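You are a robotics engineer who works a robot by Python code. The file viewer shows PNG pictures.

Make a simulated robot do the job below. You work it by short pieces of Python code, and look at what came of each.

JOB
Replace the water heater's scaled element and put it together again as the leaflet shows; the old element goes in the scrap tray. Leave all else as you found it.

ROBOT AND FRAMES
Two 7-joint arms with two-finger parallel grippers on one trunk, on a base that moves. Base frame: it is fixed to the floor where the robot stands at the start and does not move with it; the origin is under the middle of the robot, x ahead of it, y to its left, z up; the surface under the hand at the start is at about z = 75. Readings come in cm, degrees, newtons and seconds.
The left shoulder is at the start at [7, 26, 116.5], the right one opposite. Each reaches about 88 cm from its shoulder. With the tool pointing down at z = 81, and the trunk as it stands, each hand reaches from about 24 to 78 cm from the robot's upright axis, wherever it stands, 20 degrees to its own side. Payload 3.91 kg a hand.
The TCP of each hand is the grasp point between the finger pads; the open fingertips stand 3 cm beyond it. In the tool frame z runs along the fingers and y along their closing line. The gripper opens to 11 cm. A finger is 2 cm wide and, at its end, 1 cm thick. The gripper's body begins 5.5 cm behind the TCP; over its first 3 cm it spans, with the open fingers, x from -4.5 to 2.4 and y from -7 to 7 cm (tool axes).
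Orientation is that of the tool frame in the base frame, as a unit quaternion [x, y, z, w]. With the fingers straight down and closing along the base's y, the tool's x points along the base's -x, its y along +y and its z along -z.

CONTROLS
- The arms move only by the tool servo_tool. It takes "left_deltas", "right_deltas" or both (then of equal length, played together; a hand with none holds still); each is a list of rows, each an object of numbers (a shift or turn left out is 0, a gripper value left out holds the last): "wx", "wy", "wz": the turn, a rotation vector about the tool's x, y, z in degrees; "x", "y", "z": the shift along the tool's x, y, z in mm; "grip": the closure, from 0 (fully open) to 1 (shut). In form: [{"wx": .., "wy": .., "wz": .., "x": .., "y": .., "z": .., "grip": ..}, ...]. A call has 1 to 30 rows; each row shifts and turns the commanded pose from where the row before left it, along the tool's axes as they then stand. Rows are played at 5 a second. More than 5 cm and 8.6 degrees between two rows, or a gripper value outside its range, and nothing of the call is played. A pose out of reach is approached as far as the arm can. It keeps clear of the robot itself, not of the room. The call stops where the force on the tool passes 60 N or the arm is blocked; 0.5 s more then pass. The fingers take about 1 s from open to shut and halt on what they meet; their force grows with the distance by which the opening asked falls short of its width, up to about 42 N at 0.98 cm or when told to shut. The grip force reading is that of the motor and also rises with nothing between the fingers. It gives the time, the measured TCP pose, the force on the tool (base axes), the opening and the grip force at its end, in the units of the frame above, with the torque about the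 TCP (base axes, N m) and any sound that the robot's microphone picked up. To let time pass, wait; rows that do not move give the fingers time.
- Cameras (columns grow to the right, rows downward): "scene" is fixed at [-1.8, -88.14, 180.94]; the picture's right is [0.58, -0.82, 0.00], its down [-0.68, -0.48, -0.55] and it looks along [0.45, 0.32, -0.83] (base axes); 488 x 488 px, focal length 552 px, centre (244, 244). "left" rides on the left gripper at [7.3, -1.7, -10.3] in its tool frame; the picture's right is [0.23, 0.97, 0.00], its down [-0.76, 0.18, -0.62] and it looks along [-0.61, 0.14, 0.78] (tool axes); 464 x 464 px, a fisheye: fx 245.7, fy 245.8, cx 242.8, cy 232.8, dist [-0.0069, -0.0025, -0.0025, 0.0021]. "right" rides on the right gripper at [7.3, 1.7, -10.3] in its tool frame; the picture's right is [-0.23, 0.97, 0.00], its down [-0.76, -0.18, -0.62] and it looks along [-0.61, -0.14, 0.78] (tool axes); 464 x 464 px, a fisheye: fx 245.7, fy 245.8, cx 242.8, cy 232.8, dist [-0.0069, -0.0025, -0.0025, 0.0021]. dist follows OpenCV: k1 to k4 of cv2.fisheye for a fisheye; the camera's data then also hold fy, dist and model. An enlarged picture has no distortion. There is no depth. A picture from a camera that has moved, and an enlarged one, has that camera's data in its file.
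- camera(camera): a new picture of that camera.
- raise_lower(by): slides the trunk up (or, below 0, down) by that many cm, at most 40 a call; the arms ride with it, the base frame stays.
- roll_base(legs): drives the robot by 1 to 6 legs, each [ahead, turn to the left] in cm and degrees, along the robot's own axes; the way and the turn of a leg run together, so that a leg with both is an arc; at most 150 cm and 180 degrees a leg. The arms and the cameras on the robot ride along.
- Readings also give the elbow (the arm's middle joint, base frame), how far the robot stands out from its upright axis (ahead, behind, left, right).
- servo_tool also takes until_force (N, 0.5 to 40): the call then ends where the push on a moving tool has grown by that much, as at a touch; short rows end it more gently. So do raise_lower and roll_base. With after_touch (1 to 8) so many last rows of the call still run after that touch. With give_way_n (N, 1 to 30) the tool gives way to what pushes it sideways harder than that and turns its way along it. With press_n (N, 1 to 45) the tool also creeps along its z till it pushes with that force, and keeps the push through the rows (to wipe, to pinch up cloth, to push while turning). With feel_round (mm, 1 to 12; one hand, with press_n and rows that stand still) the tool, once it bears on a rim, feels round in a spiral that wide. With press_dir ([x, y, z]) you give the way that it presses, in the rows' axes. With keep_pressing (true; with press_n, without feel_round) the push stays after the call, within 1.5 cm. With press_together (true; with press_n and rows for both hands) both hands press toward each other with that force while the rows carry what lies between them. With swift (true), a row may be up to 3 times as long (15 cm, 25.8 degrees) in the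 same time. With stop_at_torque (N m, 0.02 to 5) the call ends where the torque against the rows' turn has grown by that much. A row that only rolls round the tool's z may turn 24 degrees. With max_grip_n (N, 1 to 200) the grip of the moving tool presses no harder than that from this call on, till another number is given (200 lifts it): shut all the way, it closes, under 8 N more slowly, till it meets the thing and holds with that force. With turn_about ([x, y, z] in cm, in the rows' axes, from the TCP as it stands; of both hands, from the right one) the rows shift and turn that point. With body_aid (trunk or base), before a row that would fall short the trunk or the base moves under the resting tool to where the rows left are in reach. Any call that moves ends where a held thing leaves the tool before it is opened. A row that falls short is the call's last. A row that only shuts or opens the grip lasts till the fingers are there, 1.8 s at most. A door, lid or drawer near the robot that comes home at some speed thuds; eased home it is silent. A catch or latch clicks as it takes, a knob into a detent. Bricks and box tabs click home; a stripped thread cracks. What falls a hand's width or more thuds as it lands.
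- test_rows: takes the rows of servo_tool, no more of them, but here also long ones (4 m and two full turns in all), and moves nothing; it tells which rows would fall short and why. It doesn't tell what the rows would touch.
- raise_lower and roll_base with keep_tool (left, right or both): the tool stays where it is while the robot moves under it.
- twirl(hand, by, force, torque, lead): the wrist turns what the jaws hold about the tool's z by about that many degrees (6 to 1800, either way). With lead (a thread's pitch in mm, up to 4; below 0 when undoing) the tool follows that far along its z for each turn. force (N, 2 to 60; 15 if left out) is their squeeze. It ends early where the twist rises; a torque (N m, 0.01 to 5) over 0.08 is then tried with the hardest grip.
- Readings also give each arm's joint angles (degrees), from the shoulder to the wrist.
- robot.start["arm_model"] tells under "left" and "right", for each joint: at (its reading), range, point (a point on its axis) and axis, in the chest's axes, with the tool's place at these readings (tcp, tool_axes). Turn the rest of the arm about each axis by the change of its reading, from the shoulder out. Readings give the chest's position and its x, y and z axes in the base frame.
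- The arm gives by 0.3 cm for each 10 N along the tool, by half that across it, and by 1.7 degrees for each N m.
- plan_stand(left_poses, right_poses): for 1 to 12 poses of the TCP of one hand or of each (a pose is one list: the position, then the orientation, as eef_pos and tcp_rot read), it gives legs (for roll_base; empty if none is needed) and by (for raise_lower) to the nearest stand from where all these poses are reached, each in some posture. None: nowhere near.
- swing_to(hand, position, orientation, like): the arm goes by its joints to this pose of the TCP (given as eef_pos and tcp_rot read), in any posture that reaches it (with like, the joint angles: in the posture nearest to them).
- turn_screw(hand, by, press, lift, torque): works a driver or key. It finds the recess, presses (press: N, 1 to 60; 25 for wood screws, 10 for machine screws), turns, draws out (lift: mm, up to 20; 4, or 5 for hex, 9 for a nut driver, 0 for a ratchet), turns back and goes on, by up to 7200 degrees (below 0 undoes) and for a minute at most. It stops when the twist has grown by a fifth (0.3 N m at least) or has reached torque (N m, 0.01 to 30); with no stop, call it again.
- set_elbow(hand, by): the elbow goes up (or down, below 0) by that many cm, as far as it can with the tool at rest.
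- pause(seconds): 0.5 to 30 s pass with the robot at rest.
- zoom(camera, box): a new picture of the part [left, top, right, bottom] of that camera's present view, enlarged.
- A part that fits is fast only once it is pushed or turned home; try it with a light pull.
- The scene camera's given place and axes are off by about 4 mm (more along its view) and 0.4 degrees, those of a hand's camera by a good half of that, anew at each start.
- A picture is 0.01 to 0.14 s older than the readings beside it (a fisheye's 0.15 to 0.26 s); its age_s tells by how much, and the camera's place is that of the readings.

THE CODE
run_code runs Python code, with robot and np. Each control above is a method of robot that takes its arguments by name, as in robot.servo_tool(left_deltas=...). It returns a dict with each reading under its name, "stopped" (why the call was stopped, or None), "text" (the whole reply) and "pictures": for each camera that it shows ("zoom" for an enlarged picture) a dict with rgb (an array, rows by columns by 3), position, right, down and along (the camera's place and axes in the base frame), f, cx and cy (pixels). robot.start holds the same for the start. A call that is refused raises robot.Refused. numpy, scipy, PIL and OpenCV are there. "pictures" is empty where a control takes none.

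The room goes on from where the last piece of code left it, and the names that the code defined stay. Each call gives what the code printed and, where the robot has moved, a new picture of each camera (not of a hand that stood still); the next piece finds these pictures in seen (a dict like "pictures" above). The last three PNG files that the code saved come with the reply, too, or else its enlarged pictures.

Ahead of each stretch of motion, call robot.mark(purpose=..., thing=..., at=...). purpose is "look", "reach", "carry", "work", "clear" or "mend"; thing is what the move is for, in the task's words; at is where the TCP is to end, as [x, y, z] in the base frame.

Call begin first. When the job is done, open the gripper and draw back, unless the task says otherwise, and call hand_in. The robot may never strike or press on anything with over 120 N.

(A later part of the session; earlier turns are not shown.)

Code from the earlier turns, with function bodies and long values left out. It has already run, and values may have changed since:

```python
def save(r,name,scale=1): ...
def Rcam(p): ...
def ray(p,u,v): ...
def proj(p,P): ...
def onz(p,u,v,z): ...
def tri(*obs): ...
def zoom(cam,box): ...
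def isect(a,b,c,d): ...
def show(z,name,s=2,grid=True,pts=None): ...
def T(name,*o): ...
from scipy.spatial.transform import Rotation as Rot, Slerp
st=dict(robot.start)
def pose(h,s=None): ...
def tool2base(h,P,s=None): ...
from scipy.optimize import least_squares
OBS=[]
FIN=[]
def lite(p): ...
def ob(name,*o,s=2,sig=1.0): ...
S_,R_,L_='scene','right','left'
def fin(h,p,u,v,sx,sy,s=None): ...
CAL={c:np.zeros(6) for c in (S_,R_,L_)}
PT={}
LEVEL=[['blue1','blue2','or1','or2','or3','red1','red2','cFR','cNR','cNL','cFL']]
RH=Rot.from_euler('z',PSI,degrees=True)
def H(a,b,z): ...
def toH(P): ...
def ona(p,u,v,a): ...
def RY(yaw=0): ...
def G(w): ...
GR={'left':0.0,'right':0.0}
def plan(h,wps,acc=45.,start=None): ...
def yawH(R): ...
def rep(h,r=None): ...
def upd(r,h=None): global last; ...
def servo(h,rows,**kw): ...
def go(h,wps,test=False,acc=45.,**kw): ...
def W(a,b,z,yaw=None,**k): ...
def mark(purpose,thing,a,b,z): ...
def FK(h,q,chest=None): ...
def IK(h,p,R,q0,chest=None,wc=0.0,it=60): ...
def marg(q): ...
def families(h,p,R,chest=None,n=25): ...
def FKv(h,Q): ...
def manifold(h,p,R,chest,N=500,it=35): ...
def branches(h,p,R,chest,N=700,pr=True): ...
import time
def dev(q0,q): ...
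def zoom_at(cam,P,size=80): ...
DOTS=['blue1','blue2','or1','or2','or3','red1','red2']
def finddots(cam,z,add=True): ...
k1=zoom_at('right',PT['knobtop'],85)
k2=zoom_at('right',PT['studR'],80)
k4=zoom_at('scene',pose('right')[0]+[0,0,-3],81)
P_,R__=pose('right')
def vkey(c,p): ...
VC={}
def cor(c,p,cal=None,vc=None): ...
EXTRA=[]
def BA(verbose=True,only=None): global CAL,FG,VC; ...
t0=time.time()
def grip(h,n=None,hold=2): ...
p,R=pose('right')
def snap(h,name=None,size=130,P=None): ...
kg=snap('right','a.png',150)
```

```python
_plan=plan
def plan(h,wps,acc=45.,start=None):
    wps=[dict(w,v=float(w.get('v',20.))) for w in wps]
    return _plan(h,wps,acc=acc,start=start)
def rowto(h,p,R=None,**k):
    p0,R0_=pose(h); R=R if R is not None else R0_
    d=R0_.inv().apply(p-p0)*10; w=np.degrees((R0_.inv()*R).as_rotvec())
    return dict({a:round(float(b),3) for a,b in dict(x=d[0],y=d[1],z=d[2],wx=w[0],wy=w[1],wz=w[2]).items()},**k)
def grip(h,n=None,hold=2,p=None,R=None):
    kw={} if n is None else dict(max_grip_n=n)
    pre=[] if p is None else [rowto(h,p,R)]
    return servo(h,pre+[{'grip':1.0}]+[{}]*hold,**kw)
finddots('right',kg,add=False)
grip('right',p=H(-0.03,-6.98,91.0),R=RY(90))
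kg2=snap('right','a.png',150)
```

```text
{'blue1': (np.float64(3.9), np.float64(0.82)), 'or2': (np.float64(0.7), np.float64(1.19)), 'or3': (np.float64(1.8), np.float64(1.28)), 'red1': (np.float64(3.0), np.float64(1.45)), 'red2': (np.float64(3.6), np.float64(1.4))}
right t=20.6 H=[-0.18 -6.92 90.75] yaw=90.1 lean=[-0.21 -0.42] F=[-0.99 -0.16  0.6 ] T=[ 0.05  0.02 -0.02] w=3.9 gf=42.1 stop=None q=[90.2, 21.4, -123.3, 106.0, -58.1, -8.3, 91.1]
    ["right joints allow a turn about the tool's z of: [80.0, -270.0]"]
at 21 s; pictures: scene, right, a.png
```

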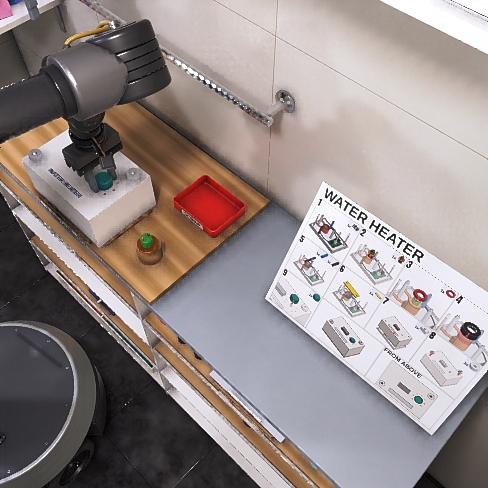

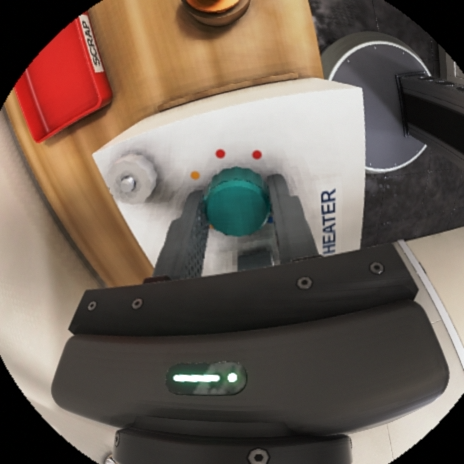

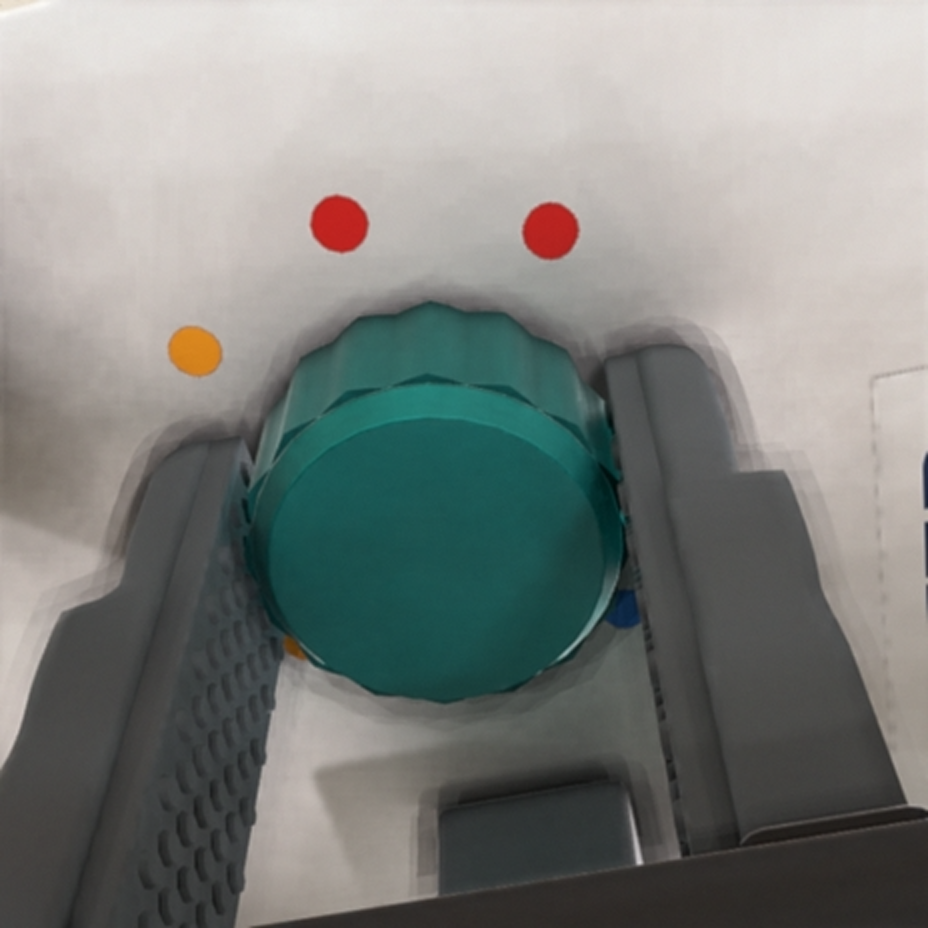

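```python
finddots('right',kg2,add=False); print(st['chest position'],st['chest axes'])
REC={}
def rec(name,h):
    p,R=pose(h); REC[name]=(p.copy(),R,st[h+'_gripper_width'])
rec('knob_on','right')
mark('work','knob',-0.15,-6.95,94.5)
go('right',[dict(p=REC['knob_on'][0]+[0,0,1.5],v=2.5,r=0),dict(p=REC['knob_on'][0]+[0,0,4],v=6)])
print(st['chest position'])
z=snap('right','a.png',150); z=zoom_at('scene',PT['knobtop'],81); show(z,'b.png')
```

```text
{'blue1': (np.float64(5.8), np.float64(0.67)), 'or3': (np.float64(6.7), np.float64(1.32)), 'red1': (np.float64(5.8), np.float64(1.45)), 'red2': (np.float64(4.3), np.float64(1.39))}
[-0.03, 0.05, 131.85] [[1.0, 0.0, -0.0001], [0.0, 1.0, 0.0], [0.0001, 0.0, 1.0]]
right t=22.2 H=[-0.09 -6.94 94.85] yaw=90.2 lean=[-0.06 -0.25] F=[-0.26 -0.24 -0.4 ] T=[-0.01 -0.02  0.01] w=3.9 gf=41.9 stop=None q=[96.8, 22.2, -122.4, 111.2, -60.2, -4.2, 95.0]
    ["right joints allow a turn about the tool's z of: [80.0, -270.0]", 'heard: pop']
[0.01, 0.0, 130.79]
at 22 s; pictures: scene, right, a.png, b.png
```

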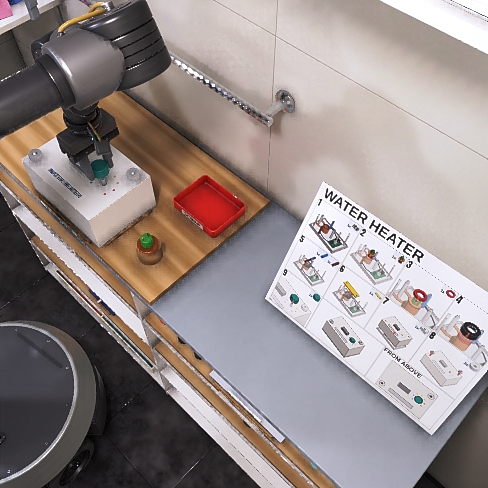

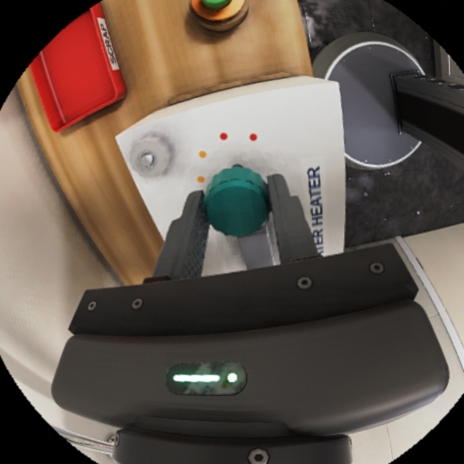

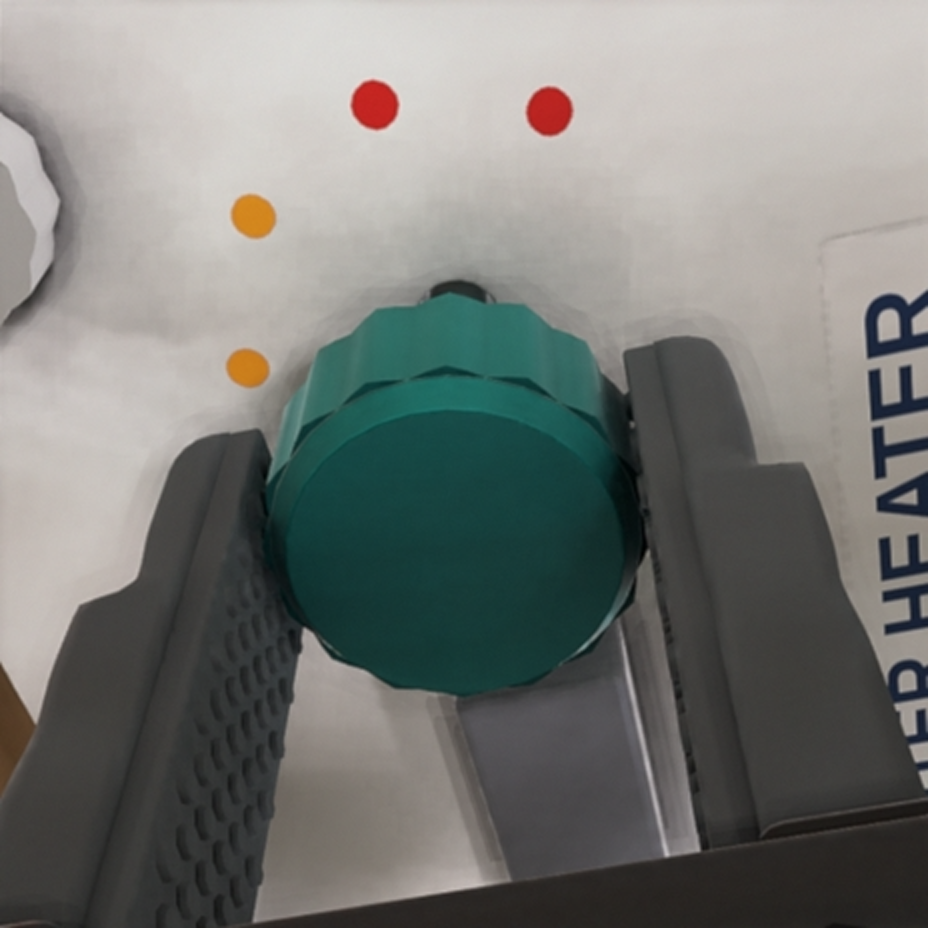

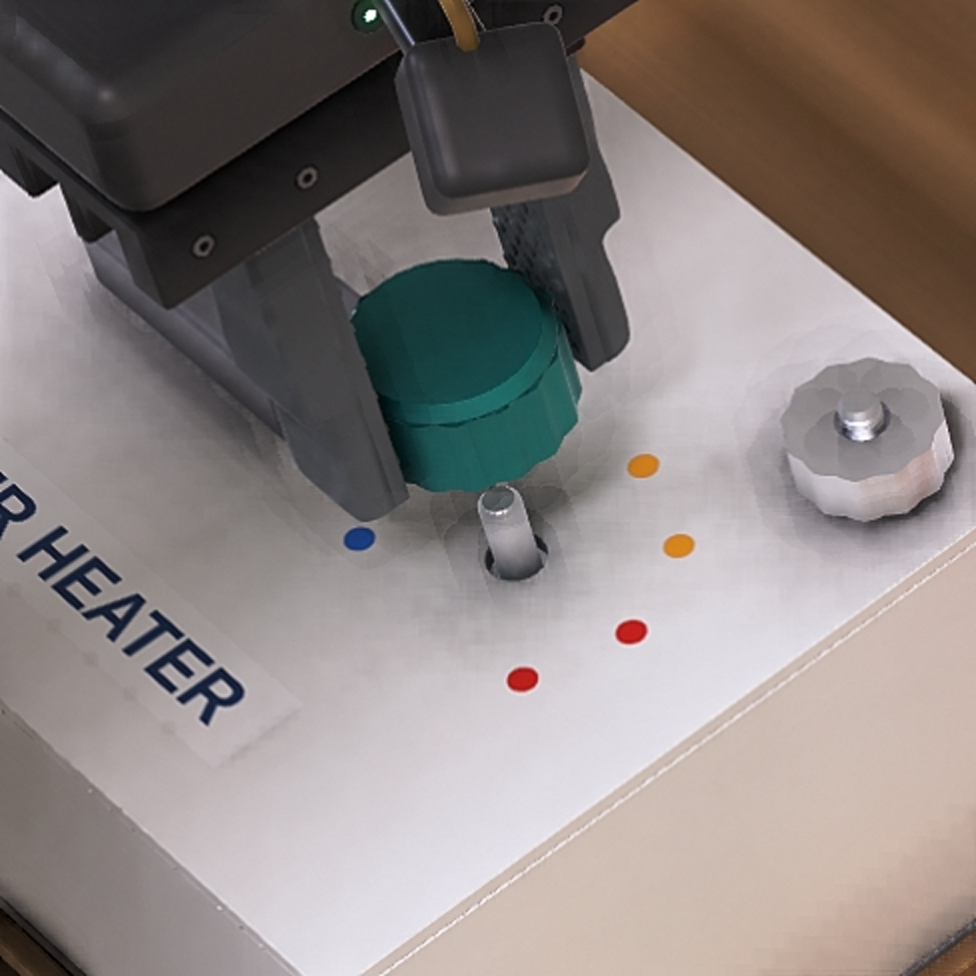

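```python
r=robot.camera(camera='right'); print(r.keys()); print(r['text'])
MOUNT={}
for h in ('left','right'):
    p=robot.start['pictures'][h]; P,R=pose(h,robot.start)
    MOUNT[h]=(R.inv().apply(p['position']-P), R.inv()*Rot.from_matrix(Rcam(p).T)); print(h,MOUNT[h][0],MOUNT[h][1].as_matrix().T.round(4).tolist())
def campose(h,p):
    R=Rot.from_matrix(Rcam(p).T)*MOUNT[h][1].inv(); return np.array(p['position'])-R.apply(MOUNT[h][0]),R
def ph(P,R): return f"{toH(P)} yaw {yawH(R):.2f} lean {np.degrees(RH.inv().apply(R.apply([0,0,1]))[:2])}"
for n,p in (('k1',k1),('kg',kg),('kg2',kg2),('now',r['pictures']['right']),('seen',seen['right'])): print(n,ph(*campose('right',p)))
print('st',ph(*pose('right')))
def dotres(z):
    n0=len(OBS); finddots('right',z); o=OBS[n0:]; del OBS[n0:]
    print([(x[4],(np.array(x[2:4])-proj(cor(R_,z),PT[x[4]])).round(1)) for x in o],z['f'])
kg3=zoom_at('right',PT['knobtop'],150)
for z in (kg,kg2,kg3): dotres(z)
```

```text
dict_keys(['stopped', 'text', 'taken', 'pictures'])
taken
left [  7.27  -1.66 -10.42] [[0.225, 0.9744, -0.002], [-0.7605, 0.1743, -0.6255], [-0.6091, 0.1423, 0.7802]]
right [  7.21   1.84 -10.31] [[-0.2271, 0.9739, 0.0017], [-0.7618, -0.1765, -0.6234], [-0.6068, -0.1428, 0.7819]]
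k1 [ 0.08 -7.09 98.78] yaw 89.96 lean [-0.19  0.28]
kg [ 0.19 -7.1  91.09] yaw 90.16 lean [ 0.14 -0.06]
kg2 [ 0.1  -6.99 90.85] yaw 90.06 lean [-0.29 -0.35]
now [ 0.03 -6.97 94.82] yaw 90.19 lean [-0.15 -0.32]
seen [ 0.03 -6.97 94.82] yaw 90.19 lean [-0.15 -0.32]
st [-0.09 -6.94 94.85] yaw 90.18 lean [-0.06 -0.25]
{'blue1': (np.float64(3.9), np.float64(0.82)), 'or2': (np.float64(0.7), np.float64(1.19)), 'or3': (np.float64(1.8), np.float64(1.28)), 'red1': (np.float64(3.0), np.float64(1.45)), 'red2': (np.float64(3.6), np.float64(1.4))}
[('or2', array([ 0.3, -0.6])), ('or3', array([ 0.3, -1.7])), ('red1', array([ 0.8, -2.9])), ('red2', array([ 1.8, -3.2]))] 684.7
{'blue1': (np.float64(5.8), np.float64(0.67)), 'or3': (np.float64(6.7), np.float64(1.32)), 'red1': (np.float64(5.8), np.float64(1.45)), 'red2': (np.float64(4.3), np.float64(1.39))}
[('or3', array([-5.3,  4. ])), ('red1', array([-5.1,  2.9])), ('red2', array([-3.6,  2.4]))] 683.6
{'or2': (np.float64(9.3), np.float64(1.28)), 'or3': (np.float64(8.6), np.float64(1.41)), 'red1': (np.float64(7.0), np.float64(1.58)), 'red2': (np.float64(5.5), np.float64(1.54))}
[('or2', array([-4.9,  7.9])), ('or3', array([-5.6,  6.5])), ('red1', array([-4.7,  5.1])), ('red2', array([-2.8,  4.7]))] 662.2
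at 22 s; pictures: 069_zoom.png
```

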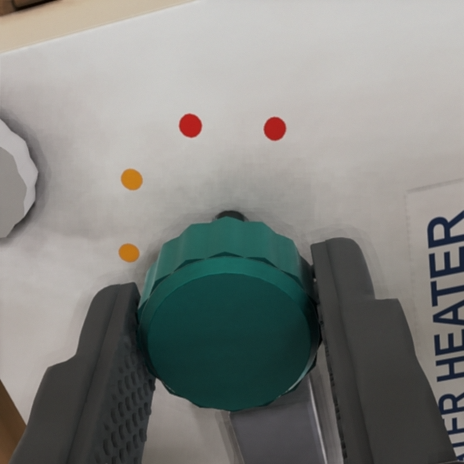

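```python
EST={h:[*pose(h),1.0] for h in ('left','right')}
EST['right']=[H(-0.10,-6.91,94.84),pose('right')[1],0.4]
def fuse(h):
    p,R,v=EST[h]; pm,Rm=pose(h); v+=0.15; K=v/(v+1)
    if np.linalg.norm(pm-p)>0.45 or np.degrees((R.inv()*Rm).magnitude())>1.5: K=1;v=1e3
    EST[h]=[p+K*(pm-p),R*Rot.from_rotvec(K*(R.inv()*Rm).as_rotvec()),v/(v+1)]
def reset(h): EST[h]=[*pose(h),1.0]
def est(h): return EST[h][0],EST[h][1]
def servo(h,rows,**kw):
    r=robot.servo_tool(**{h+'_deltas':rows},**kw)
    for row in rows:
        if 'grip' in row: GR[h]=row['grip']
    upd(r,h)
    if r['stopped'] or any(k in kw for k in ('press_n','give_way_n')): reset(h)
    else:
        p,R,v=EST[h]
        for row in rows:
            p=p+R.apply([row.get(k,0)/10 for k in 'xyz']); R=R*Rot.from_rotvec(np.radians([row.get(k,0) for k in('wx','wy','wz')]))
        EST[h]=[p,R,v]
        if np.linalg.norm(r[h+'_contact_force'])<3.5: fuse(h)
    print('    est',ph(*est(h)))
    return r
def plan(h,wps,acc=45.,start=None):
    wps=[dict(w,v=float(w.get('v',20.))) for w in wps]
    return _plan(h,wps,acc=acc,start=start or est(h))
def rowto(h,p,R=None,**k):
    p0,R0_=est(h); R=R if R is not None else R0_
    d=R0_.inv().apply(p-p0)*10; w=np.degrees((R0_.inv()*R).as_rotvec())
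    return dict({a:round(float(b),3) for a,b in dict(x=d[0],y=d[1],z=d[2],wx=w[0],wy=w[1],wz=w[2]).items()},**k)
def ok(h,wps):
    rows=plan(h,wps); t=robot.test_rows(**{h+'_deltas':rows[:30]})['text']
    if 'short' in t and 'no row' not in t and 'none' not in t: print('TEST',len(rows),t); return False
    return True
def go(h,wps,acc=45.,**kw):
    rows=plan(h,wps,acc=acc); t=robot.test_rows(**{h+'_deltas':rows[:30]})['text']
    if 'would fall short' in t: raise RuntimeError(t)
    while rows:
        r=servo(h,rows[:30],**kw); rows=rows[30:]
        if r['stopped']: break
    if 'out of reach' in r['text']: raise RuntimeError('short')
    return r
def touch(h,dist,f=3.0,step=2.0,**kw):
    n=int(np.ceil(dist*10/step)); return servo(h,[{'z':dist*10/n}]*n,until_force=f,**kw)
print(robot.test_rows(right_deltas=[{'z':-5}])['text'])
mark('carry','knob',5.5,-26,80.1)
go('right',[W(5.5,-26,95.5,90,r=8),W(5.5,-26,81.0)])
touch('right',1.6,2.5)
z=snap('right','a.png',200)
```

```text
every row is in reach
right t=24.7 H=[  5.46 -26.    80.98] yaw=89.6 lean=[-0.17  0.15] F=[0.53 0.49 0.2 ] T=[-0.02 -0.01 -0.01] w=3.9 gf=41.8 stop=None q=[77.1, 42.2, -122.6, 85.4, -48.1, -6.2, 53.0]
    ["right joints allow a turn about the tool's z of: [130.0, -230.0]"]
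    est [  5.48 -26.    80.99] yaw 89.86 lean [-0.06  0.05]
right t=26.5 H=[  5.51 -26.1   79.97] yaw=89.6 lean=[-0.17  0.15] F=[ 0.69 -0.5  -0.4 ] T=[ 0.02 -0.04  0.  ] w=3.9 gf=41.6 stop=stopped in row 7 (right hand): the force on the tool changed by as much as was asked; the commanded pose now lies on the row's line, as far along as the tool got q=[75.9, 41.7, -122.5, 84.1, -47.3, -6.3, 52.4]
    ["right joints allow a turn about the tool's z of: [130.0, -230.0]", "stopped in row 7 (right hand): the force on the tool changed by as much as was asked; the commanded pose now lies on the row's line, as far along as the tool got"]
    est [  5.51 -26.1   79.97] yaw 89.61 lean [-0.17  0.15]
at 27 s; pictures: scene, right, a.png
```

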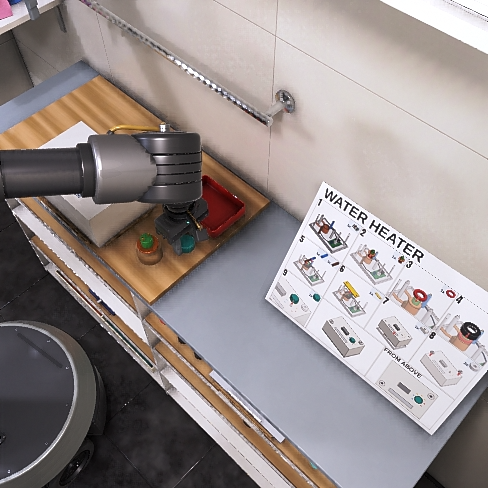

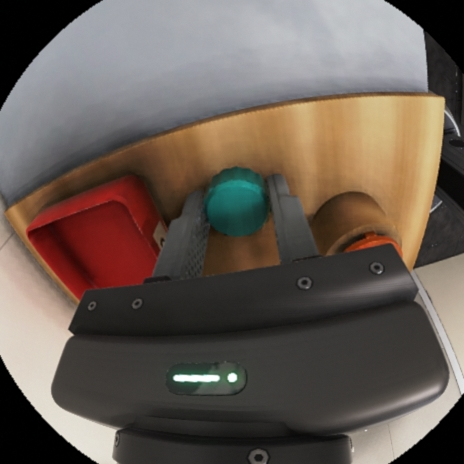

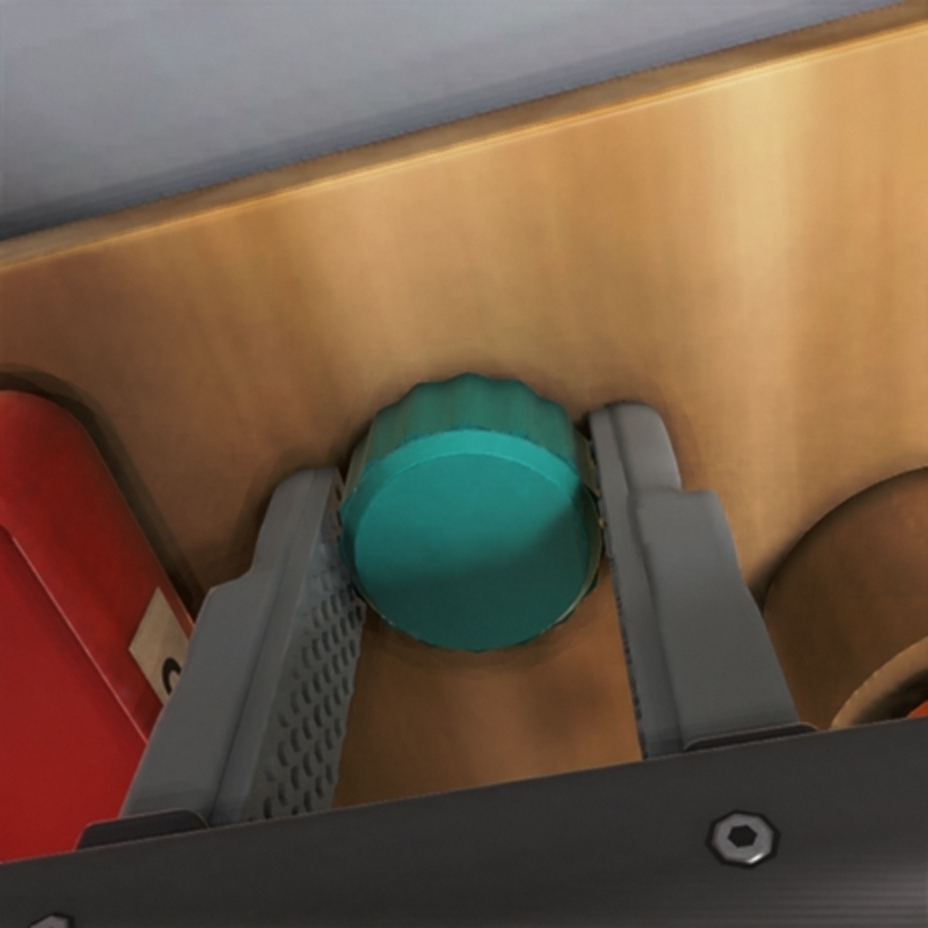

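```python
rec('knob_off','right'); EST['right']=[H(5.49,-26.03,79.97),RY(89.8),0.5]
REC['knob_off']=(*est('right'),3.9)
def release(h,w,**k): return servo(h,[{'grip':G(w)}],**k)
mark('clear','knob',5.5,-26,86)
release('right',5.2)
mark('reach','right thumb nut',5.81,-10.21,93.5)
go('right',[W(5.5,-26,84,v=12,r=2),W(5.6,-24,95.5,r=6),W(5.81,-10.21,95.5,90,w=4.5,r=2),W(5.81,-10.21,93.5)])
NOM={'right':np.array([7.3,1.7,-10.3]),'left':np.array([7.3,-1.7,-10.3])}
n1=zoom_at('right',PT['studR'],100); show(cor(R_,n1),'a.png',pts=[PT['studR'],PT['cFR']])
n2=zoom_at('right',PT['or2'],110); show(cor(R_,n2),'b.png',pts=[PT[n] for n in DOTS]); dotres(n2)
```

```text
right t=27.2 H=[  5.53 -26.12  79.97] yaw=89.6 lean=[-0.09  0.07] F=[-0.74  0.19  0.4 ] T=[ 0.03 -0.01 -0.01] w=5.26 gf=0.1 stop=None q=[75.9, 41.7, -122.5, 84.2, -47.3, -6.4, 52.4]
    ["right joints allow a turn about the tool's z of: [130.0, -230.0]"]
    est [  5.5  -26.07  79.97] yaw 89.72 lean [-0.03  0.03]
right t=29.6 H=[  5.89 -10.22  93.49] yaw=90.1 lean=[-0.09  0.07] F=[ 0.16 -0.99  0.4 ] T=[ 0.    0.04 -0.01] w=4.57 gf=0.0 stop=None q=[89.2, 27.9, -114.6, 97.5, -65.3, -3.9, 77.9]
    ["right joints allow a turn about the tool's z of: [100.0, -260.0]"]
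    est [  5.84 -10.21  93.5 ] yaw 90.03 lean [-0.03  0.03]
{'blue1': (np.float64(4.4), np.float64(1.12)), 'red1': (np.float64(3.8), np.float64(1.46)), 'red2': (np.float64(6.3), np.float64(1.06))}
[('blue1', array([0.6, 4.3])), ('red1', array([-2.5,  2.8])), ('red2', array([-5.4,  3.3]))] 945.9
at 30 s; pictures: scene, right, a.png, b.png
```

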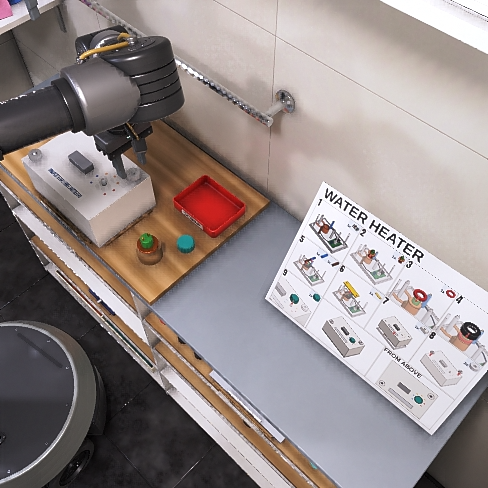

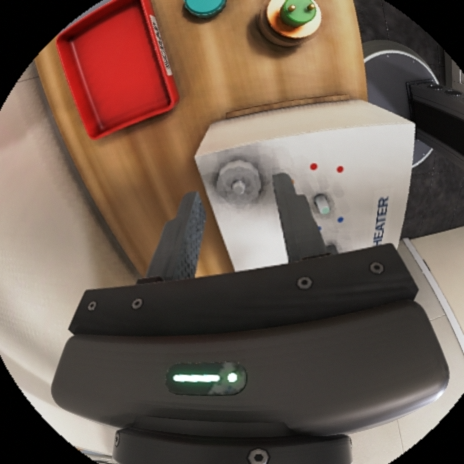

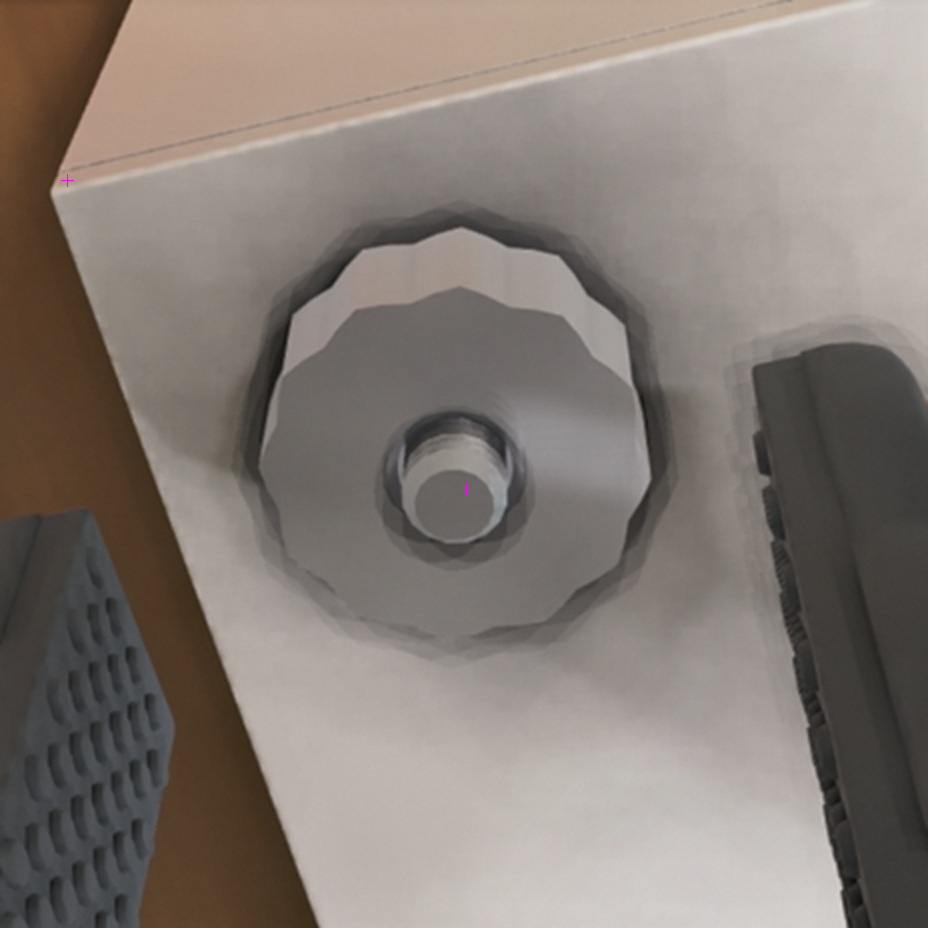

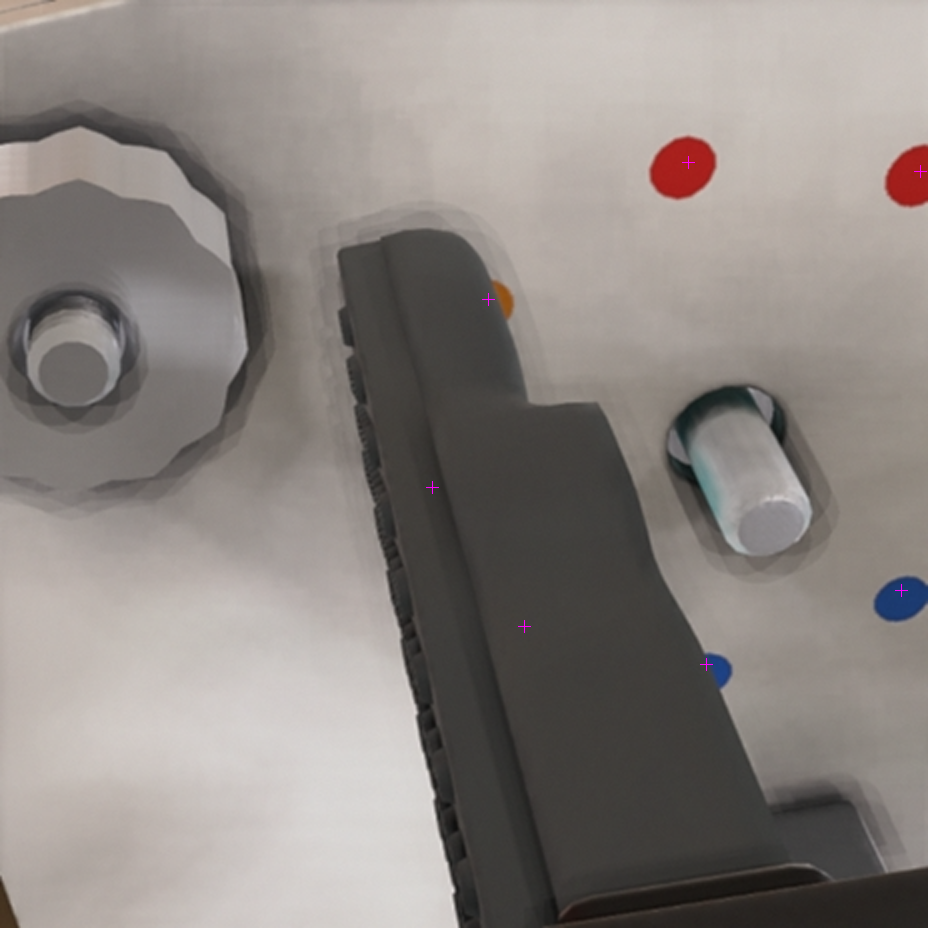

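```python
AX={'right':np.array([[-0.23,0.97,0],[-0.76,-0.18,-0.62],[-0.61,-0.14,0.78]]),'left':np.array([[0.23,0.97,0],[-0.76,0.18,-0.62],[-0.61,0.14,0.78]])}
# nominal mount: mean of both hands' start readings, mirrored
Mr=MOUNT['right'][1].as_matrix(); Ml=np.diag([1,-1,1])@MOUNT['left'][1].as_matrix()@np.diag([-1,1,1])
Mm=Rot.from_matrix([Mr,Ml]).mean().as_matrix(); print(Mm.T.round(4).tolist())
MOUNT={'right':(NOM['right'],Rot.from_matrix(Mm)),'left':(NOM['left'],Rot.from_matrix(np.diag([1,-1,1])@Mm@np.diag([-1,1,1])))}
FIN[:]=[(c,p,u,v,*(campose(c,p) if c!=S_ else (P,R)),sx,sy,w) for c,p,u,v,P,R,sx,sy,w in FIN]
def fin(h,p,u,v,sx,sy): FIN.append((h,lite(p),u/2,v/2,*campose(h,p),sx,sy,st[h+'_gripper_width']/2))
fin(R_,n1,752,365,1,1); fin(R_,n1,89,507,1,-1); fin(R_,n1,177,727,-1,-1)
FIN[:]=[f for f in FIN if f[0]!=S_]
for z in (kg,kg2,kg3): finddots('right',z)
OBS[:]=[o for o in OBS if not(o[4]=='blue1' and o[1]['f']<700 and o[1]['f']>650)]
ob('studR',(R_,n1,452,506)); ob('cFR',(R_,n1,50,191),sig=1.5); ob('red1',(R_,n2,683,167)); ob('blue1',(R_,n2,902,598),sig=1.5)
import inspect
src=None
def setview(st_,sr_):
    global VS; VS=np.array([st_]*3+[sr_]*3)
setview(.07,.1)
def BA(verbose=True,only=None):
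    global CAL,FG,VC
    names=sorted({o[4] for o in OBS}); names=[n for n in names if sum(o[4]==n for o in OBS)>1]
    OO=[o for o in OBS if o[4] in names]
    views=sorted({vkey(o[0],o[1]) for o in OO if o[0]!=S_})
    x0=[CAL[c] for c in (S_,R_,L_)]+[np.zeros(4)]
    for n in names: x0.append(PT[n] if n in PT else tri(*[(cor(o[0],o[1]),o[2],o[3]) for o in OBS if o[4]==n])[0])
    nv=22+3*len(names); x0=np.concatenate(x0+[VC.get(v,np.zeros(6)) for v in views]); ix={n:22+3*i for i,n in enumerate(names)}
    grp={}
    for i,o in enumerate(OO): grp.setdefault(vkey(o[0],o[1]),[]).append(i)
    pre={k:(OO[I[0]][0],OO[I[0]][1],np.array(I),np.array([ix[OO[i][4]] for i in I])[:,None]+np.arange(3),
            np.array([[(OO[i][2]-OO[i][1]['cx'])/OO[i][1]['f'],(OO[i][3]-OO[i][1]['cy'])/OO[i][1]['f']] for i in I]),np.array([OO[i][1]['f']/OO[i][5] for i in I])) for k,I in grp.items()}
    def res(x):
        cal={c:x[6*i:6*i+6] for i,c in enumerate((S_,R_,L_))}; g=x[18:22]; vc={v:x[nv+6*i:nv+6*i+6] for i,v in enumerate(views)}
        r0=np.zeros((len(OO),2))
        for k,(c,p,I,J,xy,w) in pre.items():
            q=cor(c,p,cal,vc); cc=(x[J]-q['position'])@Rcam(q).T; r0[I]=(cc[:,:2]/cc[:,2:]-xy)*w[:,None]
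        r=[r0.ravel()]
        for c,p,u,v,P,R,sx,sy,w in FIN:
            X=P+R.apply([sx*(1+g[0])+g[1],sy*(w+g[2]),3+g[3]]); r.append((proj(cor(c,p,cal,{}),X)-[u,v])/2.5)
        r.append(cal[S_]/[.4,.4,.8,.4,.4,.4]); r.append(cal[R_]/.25); r.append(cal[L_]/.25); r.append(g/[.05,.03,.06,.1])
        r.append((x[nv:].reshape(-1,6)/VS).ravel())
        for lv in LEVEL:
            zz=np.array([x[ix[n]+2] for n in lv if n in ix]); r.append((zz-zz.mean())/.03)
        for f in EXTRA: r.append(np.atleast_1d(f(lambda n:x[ix[n]:ix[n]+3])))
        return np.concatenate(r)
    s=least_squares(res,x0,method='lm'); x=s.x
    CAL={c:x[6*i:6*i+6] for i,c in enumerate((S_,R_,L_))}; FG=x[18:22]; VC={v:x[nv+6*i:nv+6*i+6] for i,v in enumerate(views)}
    C=np.sqrt(np.diag(np.linalg.inv(s.jac.T@s.jac)))
    for n in names: PT[n]=x[ix[n]:ix[n]+3]
    r=res(x)
    if verbose:
        print(CAL,FG,'rms',np.sqrt(np.mean(r**2)).round(2),'view max',np.abs(x[nv:].reshape(-1,6)).max(0))
        for n in names:
            if only is None or n in only: print(n,toH(PT[n]),'+-',C[ix[n]:ix[n]+3],np.array([np.hypot(*r[2*i:2*i+2]) for i,o in enumerate(OO) if o[4]==n]).round(1))
        print('fin',r[2*len(OO):2*len(OO)+2*len(FIN)].round(1))
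BA(only=['studR','studL','knobtop','cFR','cNL','red1','or2'])
def truepose(h,p):
    """tool pose as the picture's own fit gives it"""
    q=cor(h,p); q0=cor(h,p,vc={}); P,R=campose(h,p)
    D=Rot.from_matrix(Rcam(q).T@Rcam(q0)); return q['position']+D.apply(P-q0['position']),D*R
for n,p in (('k1',k1),('kg',kg),('kg2',kg2),('kg3',kg3),('n1',n1)): print(n,ph(*truepose('right',p)),'| given',ph(*campose('right',p)))
```

```text
[[-0.226, 0.9741, 0.0018], [-0.7611, -0.1754, -0.6244], [-0.608, -0.1425, 0.7811]]
{'blue1': (np.float64(3.9), np.float64(0.82)), 'or2': (np.float64(0.7), np.float64(1.19)), 'or3': (np.float64(1.8), np.float64(1.28)), 'red1': (np.float64(3.0), np.float64(1.45)), 'red2': (np.float64(3.6), np.float64(1.4))}
{'blue1': (np.float64(5.8), np.float64(0.67)), 'or3': (np.float64(6.7), np.float64(1.32)), 'red1': (np.float64(5.8), np.float64(1.45)), 'red2': (np.float64(4.3), np.float64(1.39))}
{'or2': (np.float64(9.3), np.float64(1.28)), 'or3': (np.float64(8.6), np.float64(1.41)), 'red1': (np.float64(7.0), np.float64(1.58)), 'red2': (np.float64(5.5), np.float64(1.54))}
{'scene': array([ 0.2 , -0.24,  0.58, -0.39, -0.31, -0.2 ]), 'right': array([ 0.33, -0.17, -0.2 ,  0.09, -0.01,  0.13]), 'left': array([-0.23, -0.13,  0.29,  0.14, -0.19, -0.01])} [-0.01 -0.01  0.05 -0.04] rms 0.5 view max [0.07 0.11 0.14 0.07 0.05 0.12]
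cFR [  8.41 -12.4   87.62] +- [0.05 0.05 0.13] [1.  0.6 0.9 1.3 0.4]
cNL [-8.53 12.5  87.62] +- [0.06 0.08 0.13] [0.4 0.5 0.7]
knobtop [-0.11 -6.95 89.66] +- [0.05 0.06 0.14] [0.7 1.4 0.8 1. ]
or2 [ 2.89 -6.9  87.65] +- [0.04 0.05 0.13] [0.4 0.3 0.1 0.3 1.  0.1 1.4]
red1 [ 0.25 -9.84 87.64] +- [0.04 0.05 0.13] [0.6 0.4 0.2 0.7 0.1 0.2 0.4 0.7]
studL [-5.87 10.18 89.56] +- [0.06 0.09 0.14] [0.6 0.2 0.5]
studR [  5.75 -10.13  89.63] +- [0.05 0.05 0.13] [1.3 1.9 0.3 0.7 0.8]
fin [ 0.4  0.5 -0.  -1.4 -0.   0.  -0.1  0.2 -0.1 -0.2 -0.1  0.6 -0.1 -0.3  0.1 -0.1 -0.8  0.3  0.2 -0.6  0.2  0.7]
k1 [-0.08 -7.03 98.94] yaw 90.01 lean [-0.16  0.21] | given [-0.05 -7.01 98.78] yaw 89.90 lean [-0.22  0.2 ]
kg [ 0.15 -6.98 91.15] yaw 90.08 lean [ 0.16 -0.1 ] | given [ 0.06 -7.03 91.09] yaw 90.09 lean [ 0.11 -0.13]
kg2 [-0.07 -6.93 90.83] yaw 89.99 lean [-0.34 -0.43] | given [-0.04 -6.92 90.85] yaw 90.00 lean [-0.32 -0.42]
kg3 [-0.16 -6.94 94.67] yaw 90.11 lean [-0.24 -0.45] | given [-0.11 -6.9  94.82] yaw 90.13 lean [-0.18 -0.39]
n1 [  5.79 -10.15  93.39] yaw 90.01 lean [-0.16  0.05] | given [  5.83 -10.17  93.44] yaw 90.08 lean [-0.12  0.04]
at 30 s; pictures: none, as the robot has not moved
```

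```python
mark('reach','right thumb nut',5.78,-10.17,90.95)
go('right',[W(5.79,-10.18,90.95,90,v=8)])
rec('nutR_on','right'); REC['nutR_on']=(*est('right'),3)
n3=zoom_at('right',PT['studR'],110); s3=zoom_at('scene',PT['studR'],81)
mark('work','right thumb nut',5.78,-10.17,91.2)
r=upd(robot.twirl(hand='right',by=-360,force=20,lead=-1.5),'right'); print(r['text'])
n4=zoom_at('right',PT['studR'],110); show(n3,'a.png'); show(n4,'b.png'); s4=zoom_at('scene',PT['studR'],81); show(s4,'c.png')
```

```text
right t=30.6 H=[  5.81 -10.18  90.95] yaw=90.1 lean=[0. 0.] F=[ 0.36 -0.35 -0.3 ] T=[-0.01 -0.    0.03] w=4.57 gf=0.0 stop=None q=[86.4, 27.3, -115.2, 94.9, -63.5, -5.4, 76.1]
    ["right joints allow a turn about the tool's z of: [100.0, -260.0]"]
    est [  5.8  -10.18  90.95] yaw 90.03 lean [-0. -0.]
right t=54.3 H=[  5.65 -10.2   91.17] yaw=-90.3 lean=[ 0.19 -0.31] F=[0.25 0.95 0.1 ] T=[ 0.   -0.02  0.03] w=4.52 gf=0.1 stop=None q=[93.1, 23.9, -127.4, 96.9, -54.0, -1.4, -99.0]
    ['fingers rolled: -360.0', 'strokes: 3']
time: 54.3
left_eef_pos: [60.67, 15.04, 112.81]
left_tcp_rot: [-0.001, 1.0, -0.001, -0.001]
left_contact_force: [-0.4, 0.1, 0.3]
left_mean force: [0.05, 0.06, -0.03]
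left_wrist_torque: [-0.01, -0.01, 0.0]
left_gripper_width: 11.0
left_grip_force: 0.1
left_joint angles: [111.4, 11.3, -118.1, 76.4, -71.9, 25.9, 154.0]
left_elbow: [42.9, 30.73, 144.0]
right_eef_pos: [51.06, -22.24, 91.17]
right_tcp_rot: [0.763, 0.647, -0.001, 0.003]
right_contact_force: [0.4, 0.9, 0.1]
right_mean force: [-0.23, 0.12, -0.14]
right_wrist_torque: [0.0, -0.02, 0.03]
right_gripper_width: 4.52
right_grip_force: 0.1
right_joint angles: [93.1, 23.9, -127.4, 96.9, -54.0, -1.4, -99.0]
right_elbow: [42.76, -39.14, 131.62]
trunk travel left (down, up): [-82.8, 11.2]
robot x, y, heading: [0.1, 0.02, -0.1]
stands out: [65.8, 28.4, 38.8, 47.1]
chest position: [0.14, -0.07, 131.69]
chest axes: [[1.0, 0.0, -0.0002], [0.0, 1.0, 0.0], [0.0002, 0.0, 1.0]]
fingers rolled: -360.0
strokes: 3
at 54 s; pictures: scene, right, a.png, b.png, c.png
```

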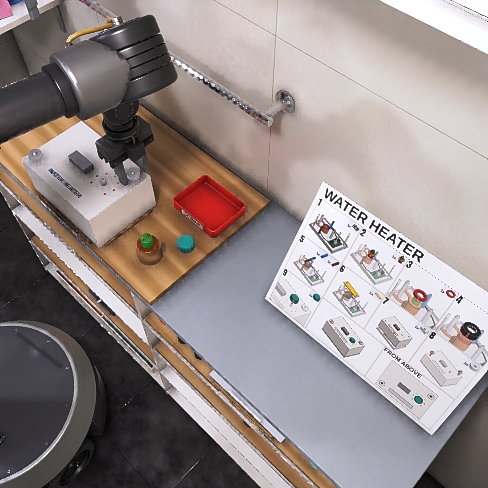

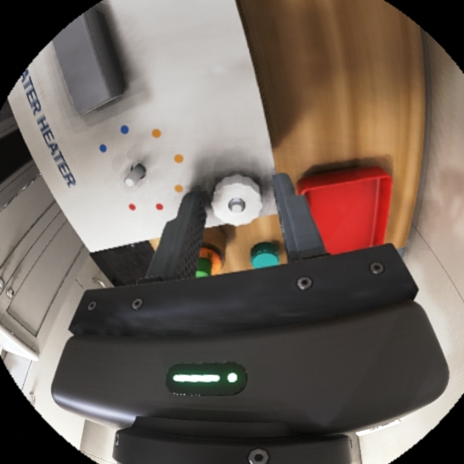

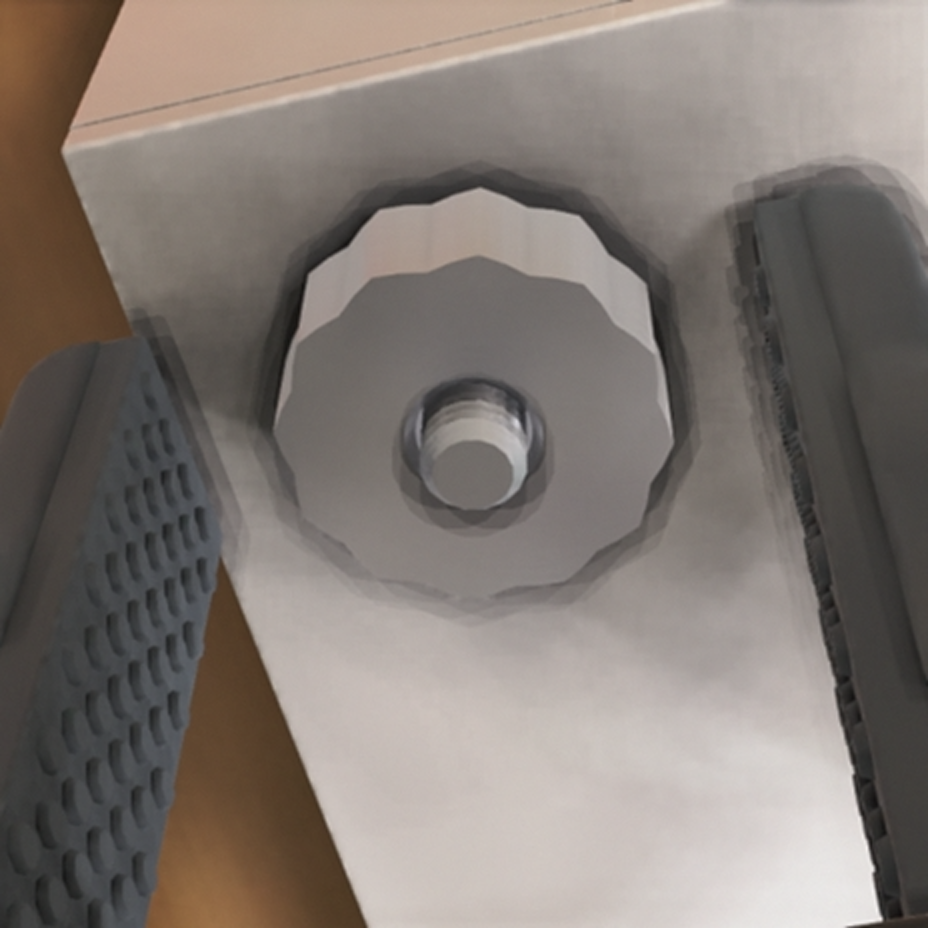

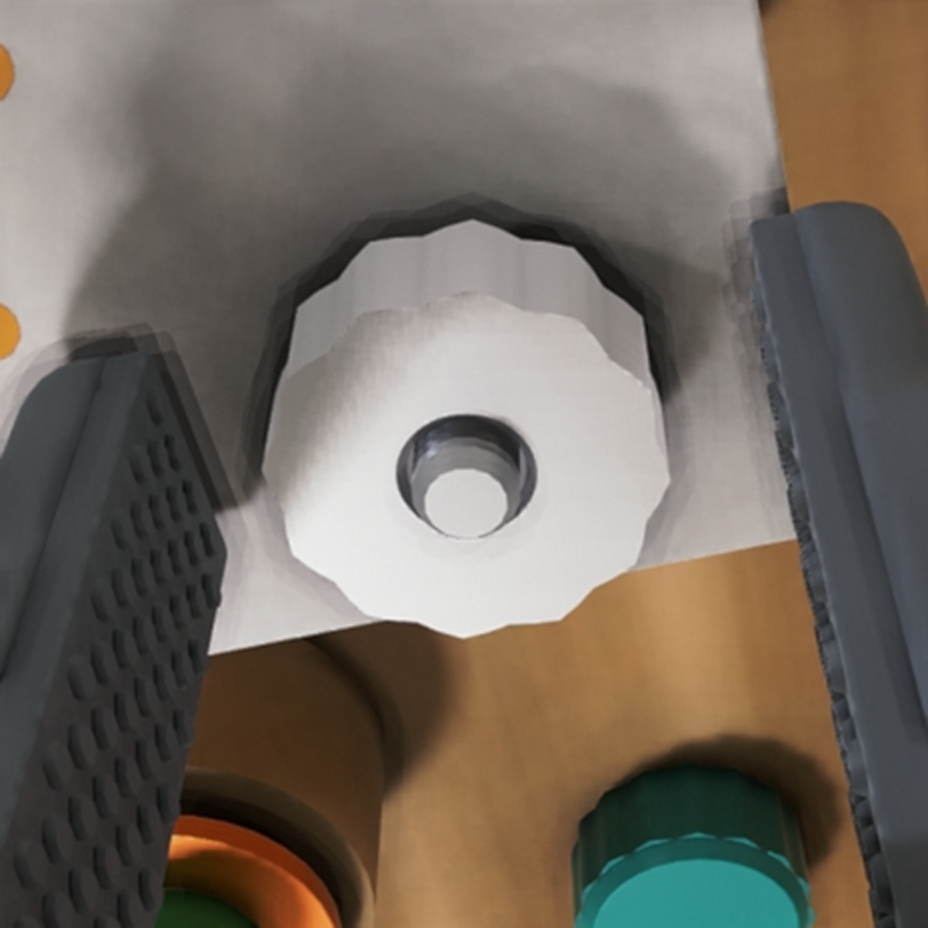

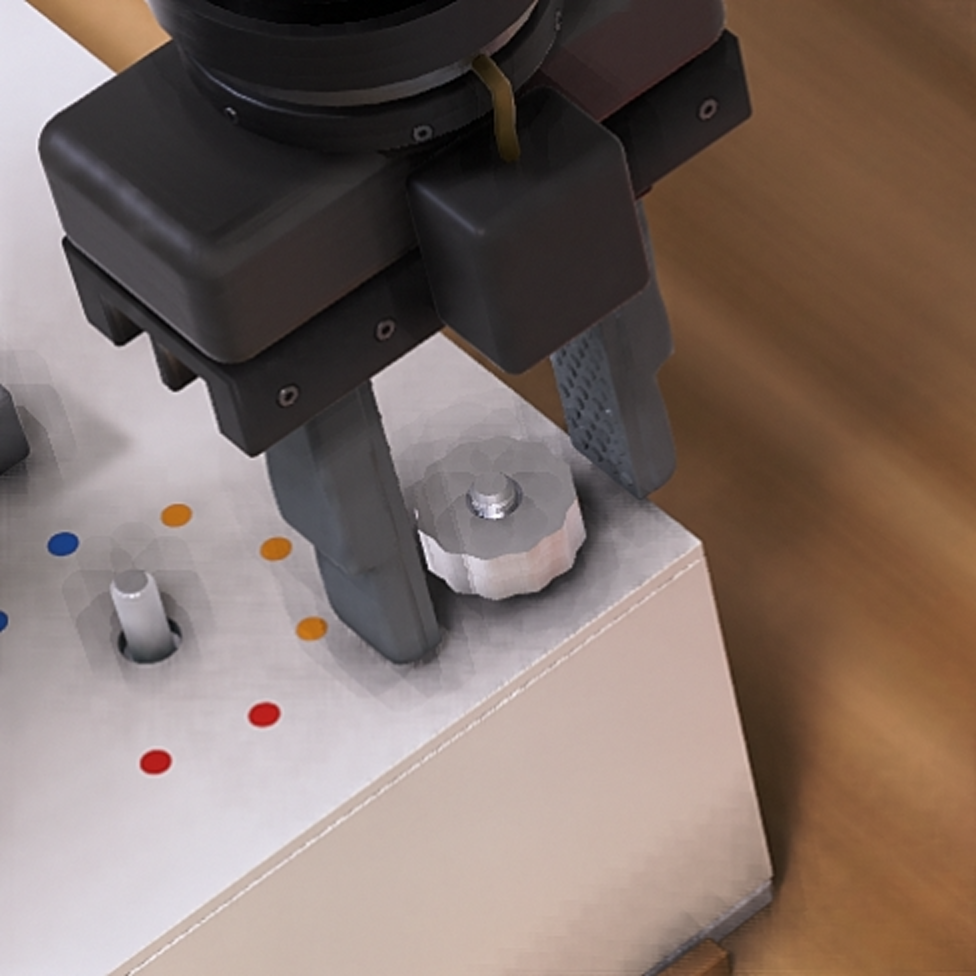

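```python
ob('studR',(R_,n3,472,474),(R_,n4,465,503)); ob('cFR',(R_,n3,62,150),sig=1.5)
n5=zoom_at('right',PT['knobtop']-[0,0,2],130); finddots('right',n5)
BA(only=['studR','studL','knobtop','cFR','cNL','red1','or2'])
for n,p in (('n3',n3),('n4',n4)): print(n,ph(*truepose('right',p)),'| given',ph(*campose('right',p)))
def ringfit(z,pts,c0):
    zc=cor(R_,z)
    def f(x):
        P=np.array([onz(zc,u/2,v/2,x[0]) for u,v in pts]); return np.linalg.norm(P[:,:2]-c0[:2],axis=1)-x[1]
    s=least_squares(f,[88.8,1.5]); return s.x,s.fun
print(ringfit(n3,[(479,255),(583,283),(658,350),(674,441),(375,277),(298,345),(273,432),(567,583),(641,526)],PT['studR']))
print(ringfit(n4,[(465,638),(563,619),(638,564),(670,481),(651,386),(367,616),(292,557),(262,472),(285,377),(471,291)],PT['studR']))
```

```text
{'blue1': (np.float64(9.5), np.float64(1.93)), 'blue2': (np.float64(8.9), np.float64(2.03)), 'or1': (np.float64(8.4), np.float64(1.76)), 'or2': (np.float64(8.3), np.float64(1.42)), 'or3': (np.float64(8.4), np.float64(1.15)), 'red1': (np.float64(8.0), np.float64(1.13)), 'red2': (np.float64(8.3), np.float64(1.21))}
{'scene': array([ 0.22, -0.23,  0.7 , -0.41, -0.28, -0.21]), 'right': array([ 0.32, -0.18, -0.24,  0.13, -0.03,  0.1 ]), 'left': array([-0.23, -0.12,  0.27,  0.09, -0.17,  0.01])} [-0.01 -0.    0.06 -0.03] rms 0.51 view max [0.06 0.11 0.15 0.07 0.07 0.13]
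cFR [  8.37 -12.42  87.71] +- [0.04 0.04 0.11] [1.4 0.7 1.  1.2 0.5 1.1]
cNL [-8.53 12.45 87.71] +- [0.06 0.07 0.11] [0.4 0.7 0.7]
knobtop [-0.13 -6.98 89.74] +- [0.04 0.05 0.13] [0.7 1.4 0.8 1. ]
or2 [ 2.86 -6.94 87.73] +- [0.03 0.03 0.11] [0.5 0.2 0.1 0.1 0.9 0.2 1.3 0.2]
red1 [ 0.23 -9.87 87.72] +- [0.03 0.03 0.11] [0.7 0.3 0.2 0.8 0.1 0.2 0.4 0.8]
studL [-5.88 10.13 89.64] +- [0.06 0.07 0.13] [0.7 0.3 0.5]
studR [  5.73 -10.15  89.67] +- [0.03 0.03 0.11] [1.1 1.9 0.6 0.7 1.2 0.7 0.1]
fin [ 0.3  0.5 -0.1 -1.4  0.1  0.1  0.   0.2 -0.1 -0.3 -0.   0.5 -0.1 -0.2  0.1  0.  -0.6  0.3  0.1 -0.5  0.2  0.7]
n3 [  5.79 -10.05  91.15] yaw 90.03 lean [-0.2 -0.1] | given [  5.77 -10.04  91.08] yaw 90.05 lean [-0.21 -0.1 ]
n4 [  5.74 -10.16  91.16] yaw -90.44 lean [ 0.32 -0.14] | given [  5.72 -10.21  91.28] yaw -90.40 lean [ 0.26 -0.17]
(array([89.18,  1.48]), array([-0.  ,  0.  ,  0.03, -0.01, -0.01, -0.01, -0.01,  0.01, -0.  ]))
(array([89.3 ,  1.51]), array([-0.01,  0.  ,  0.02, -0.  ,  0.02, -0.  ,  0.  , -0.01,  0.  , -0.01]))
at 54 s; pictures: 098_zoom.png
```

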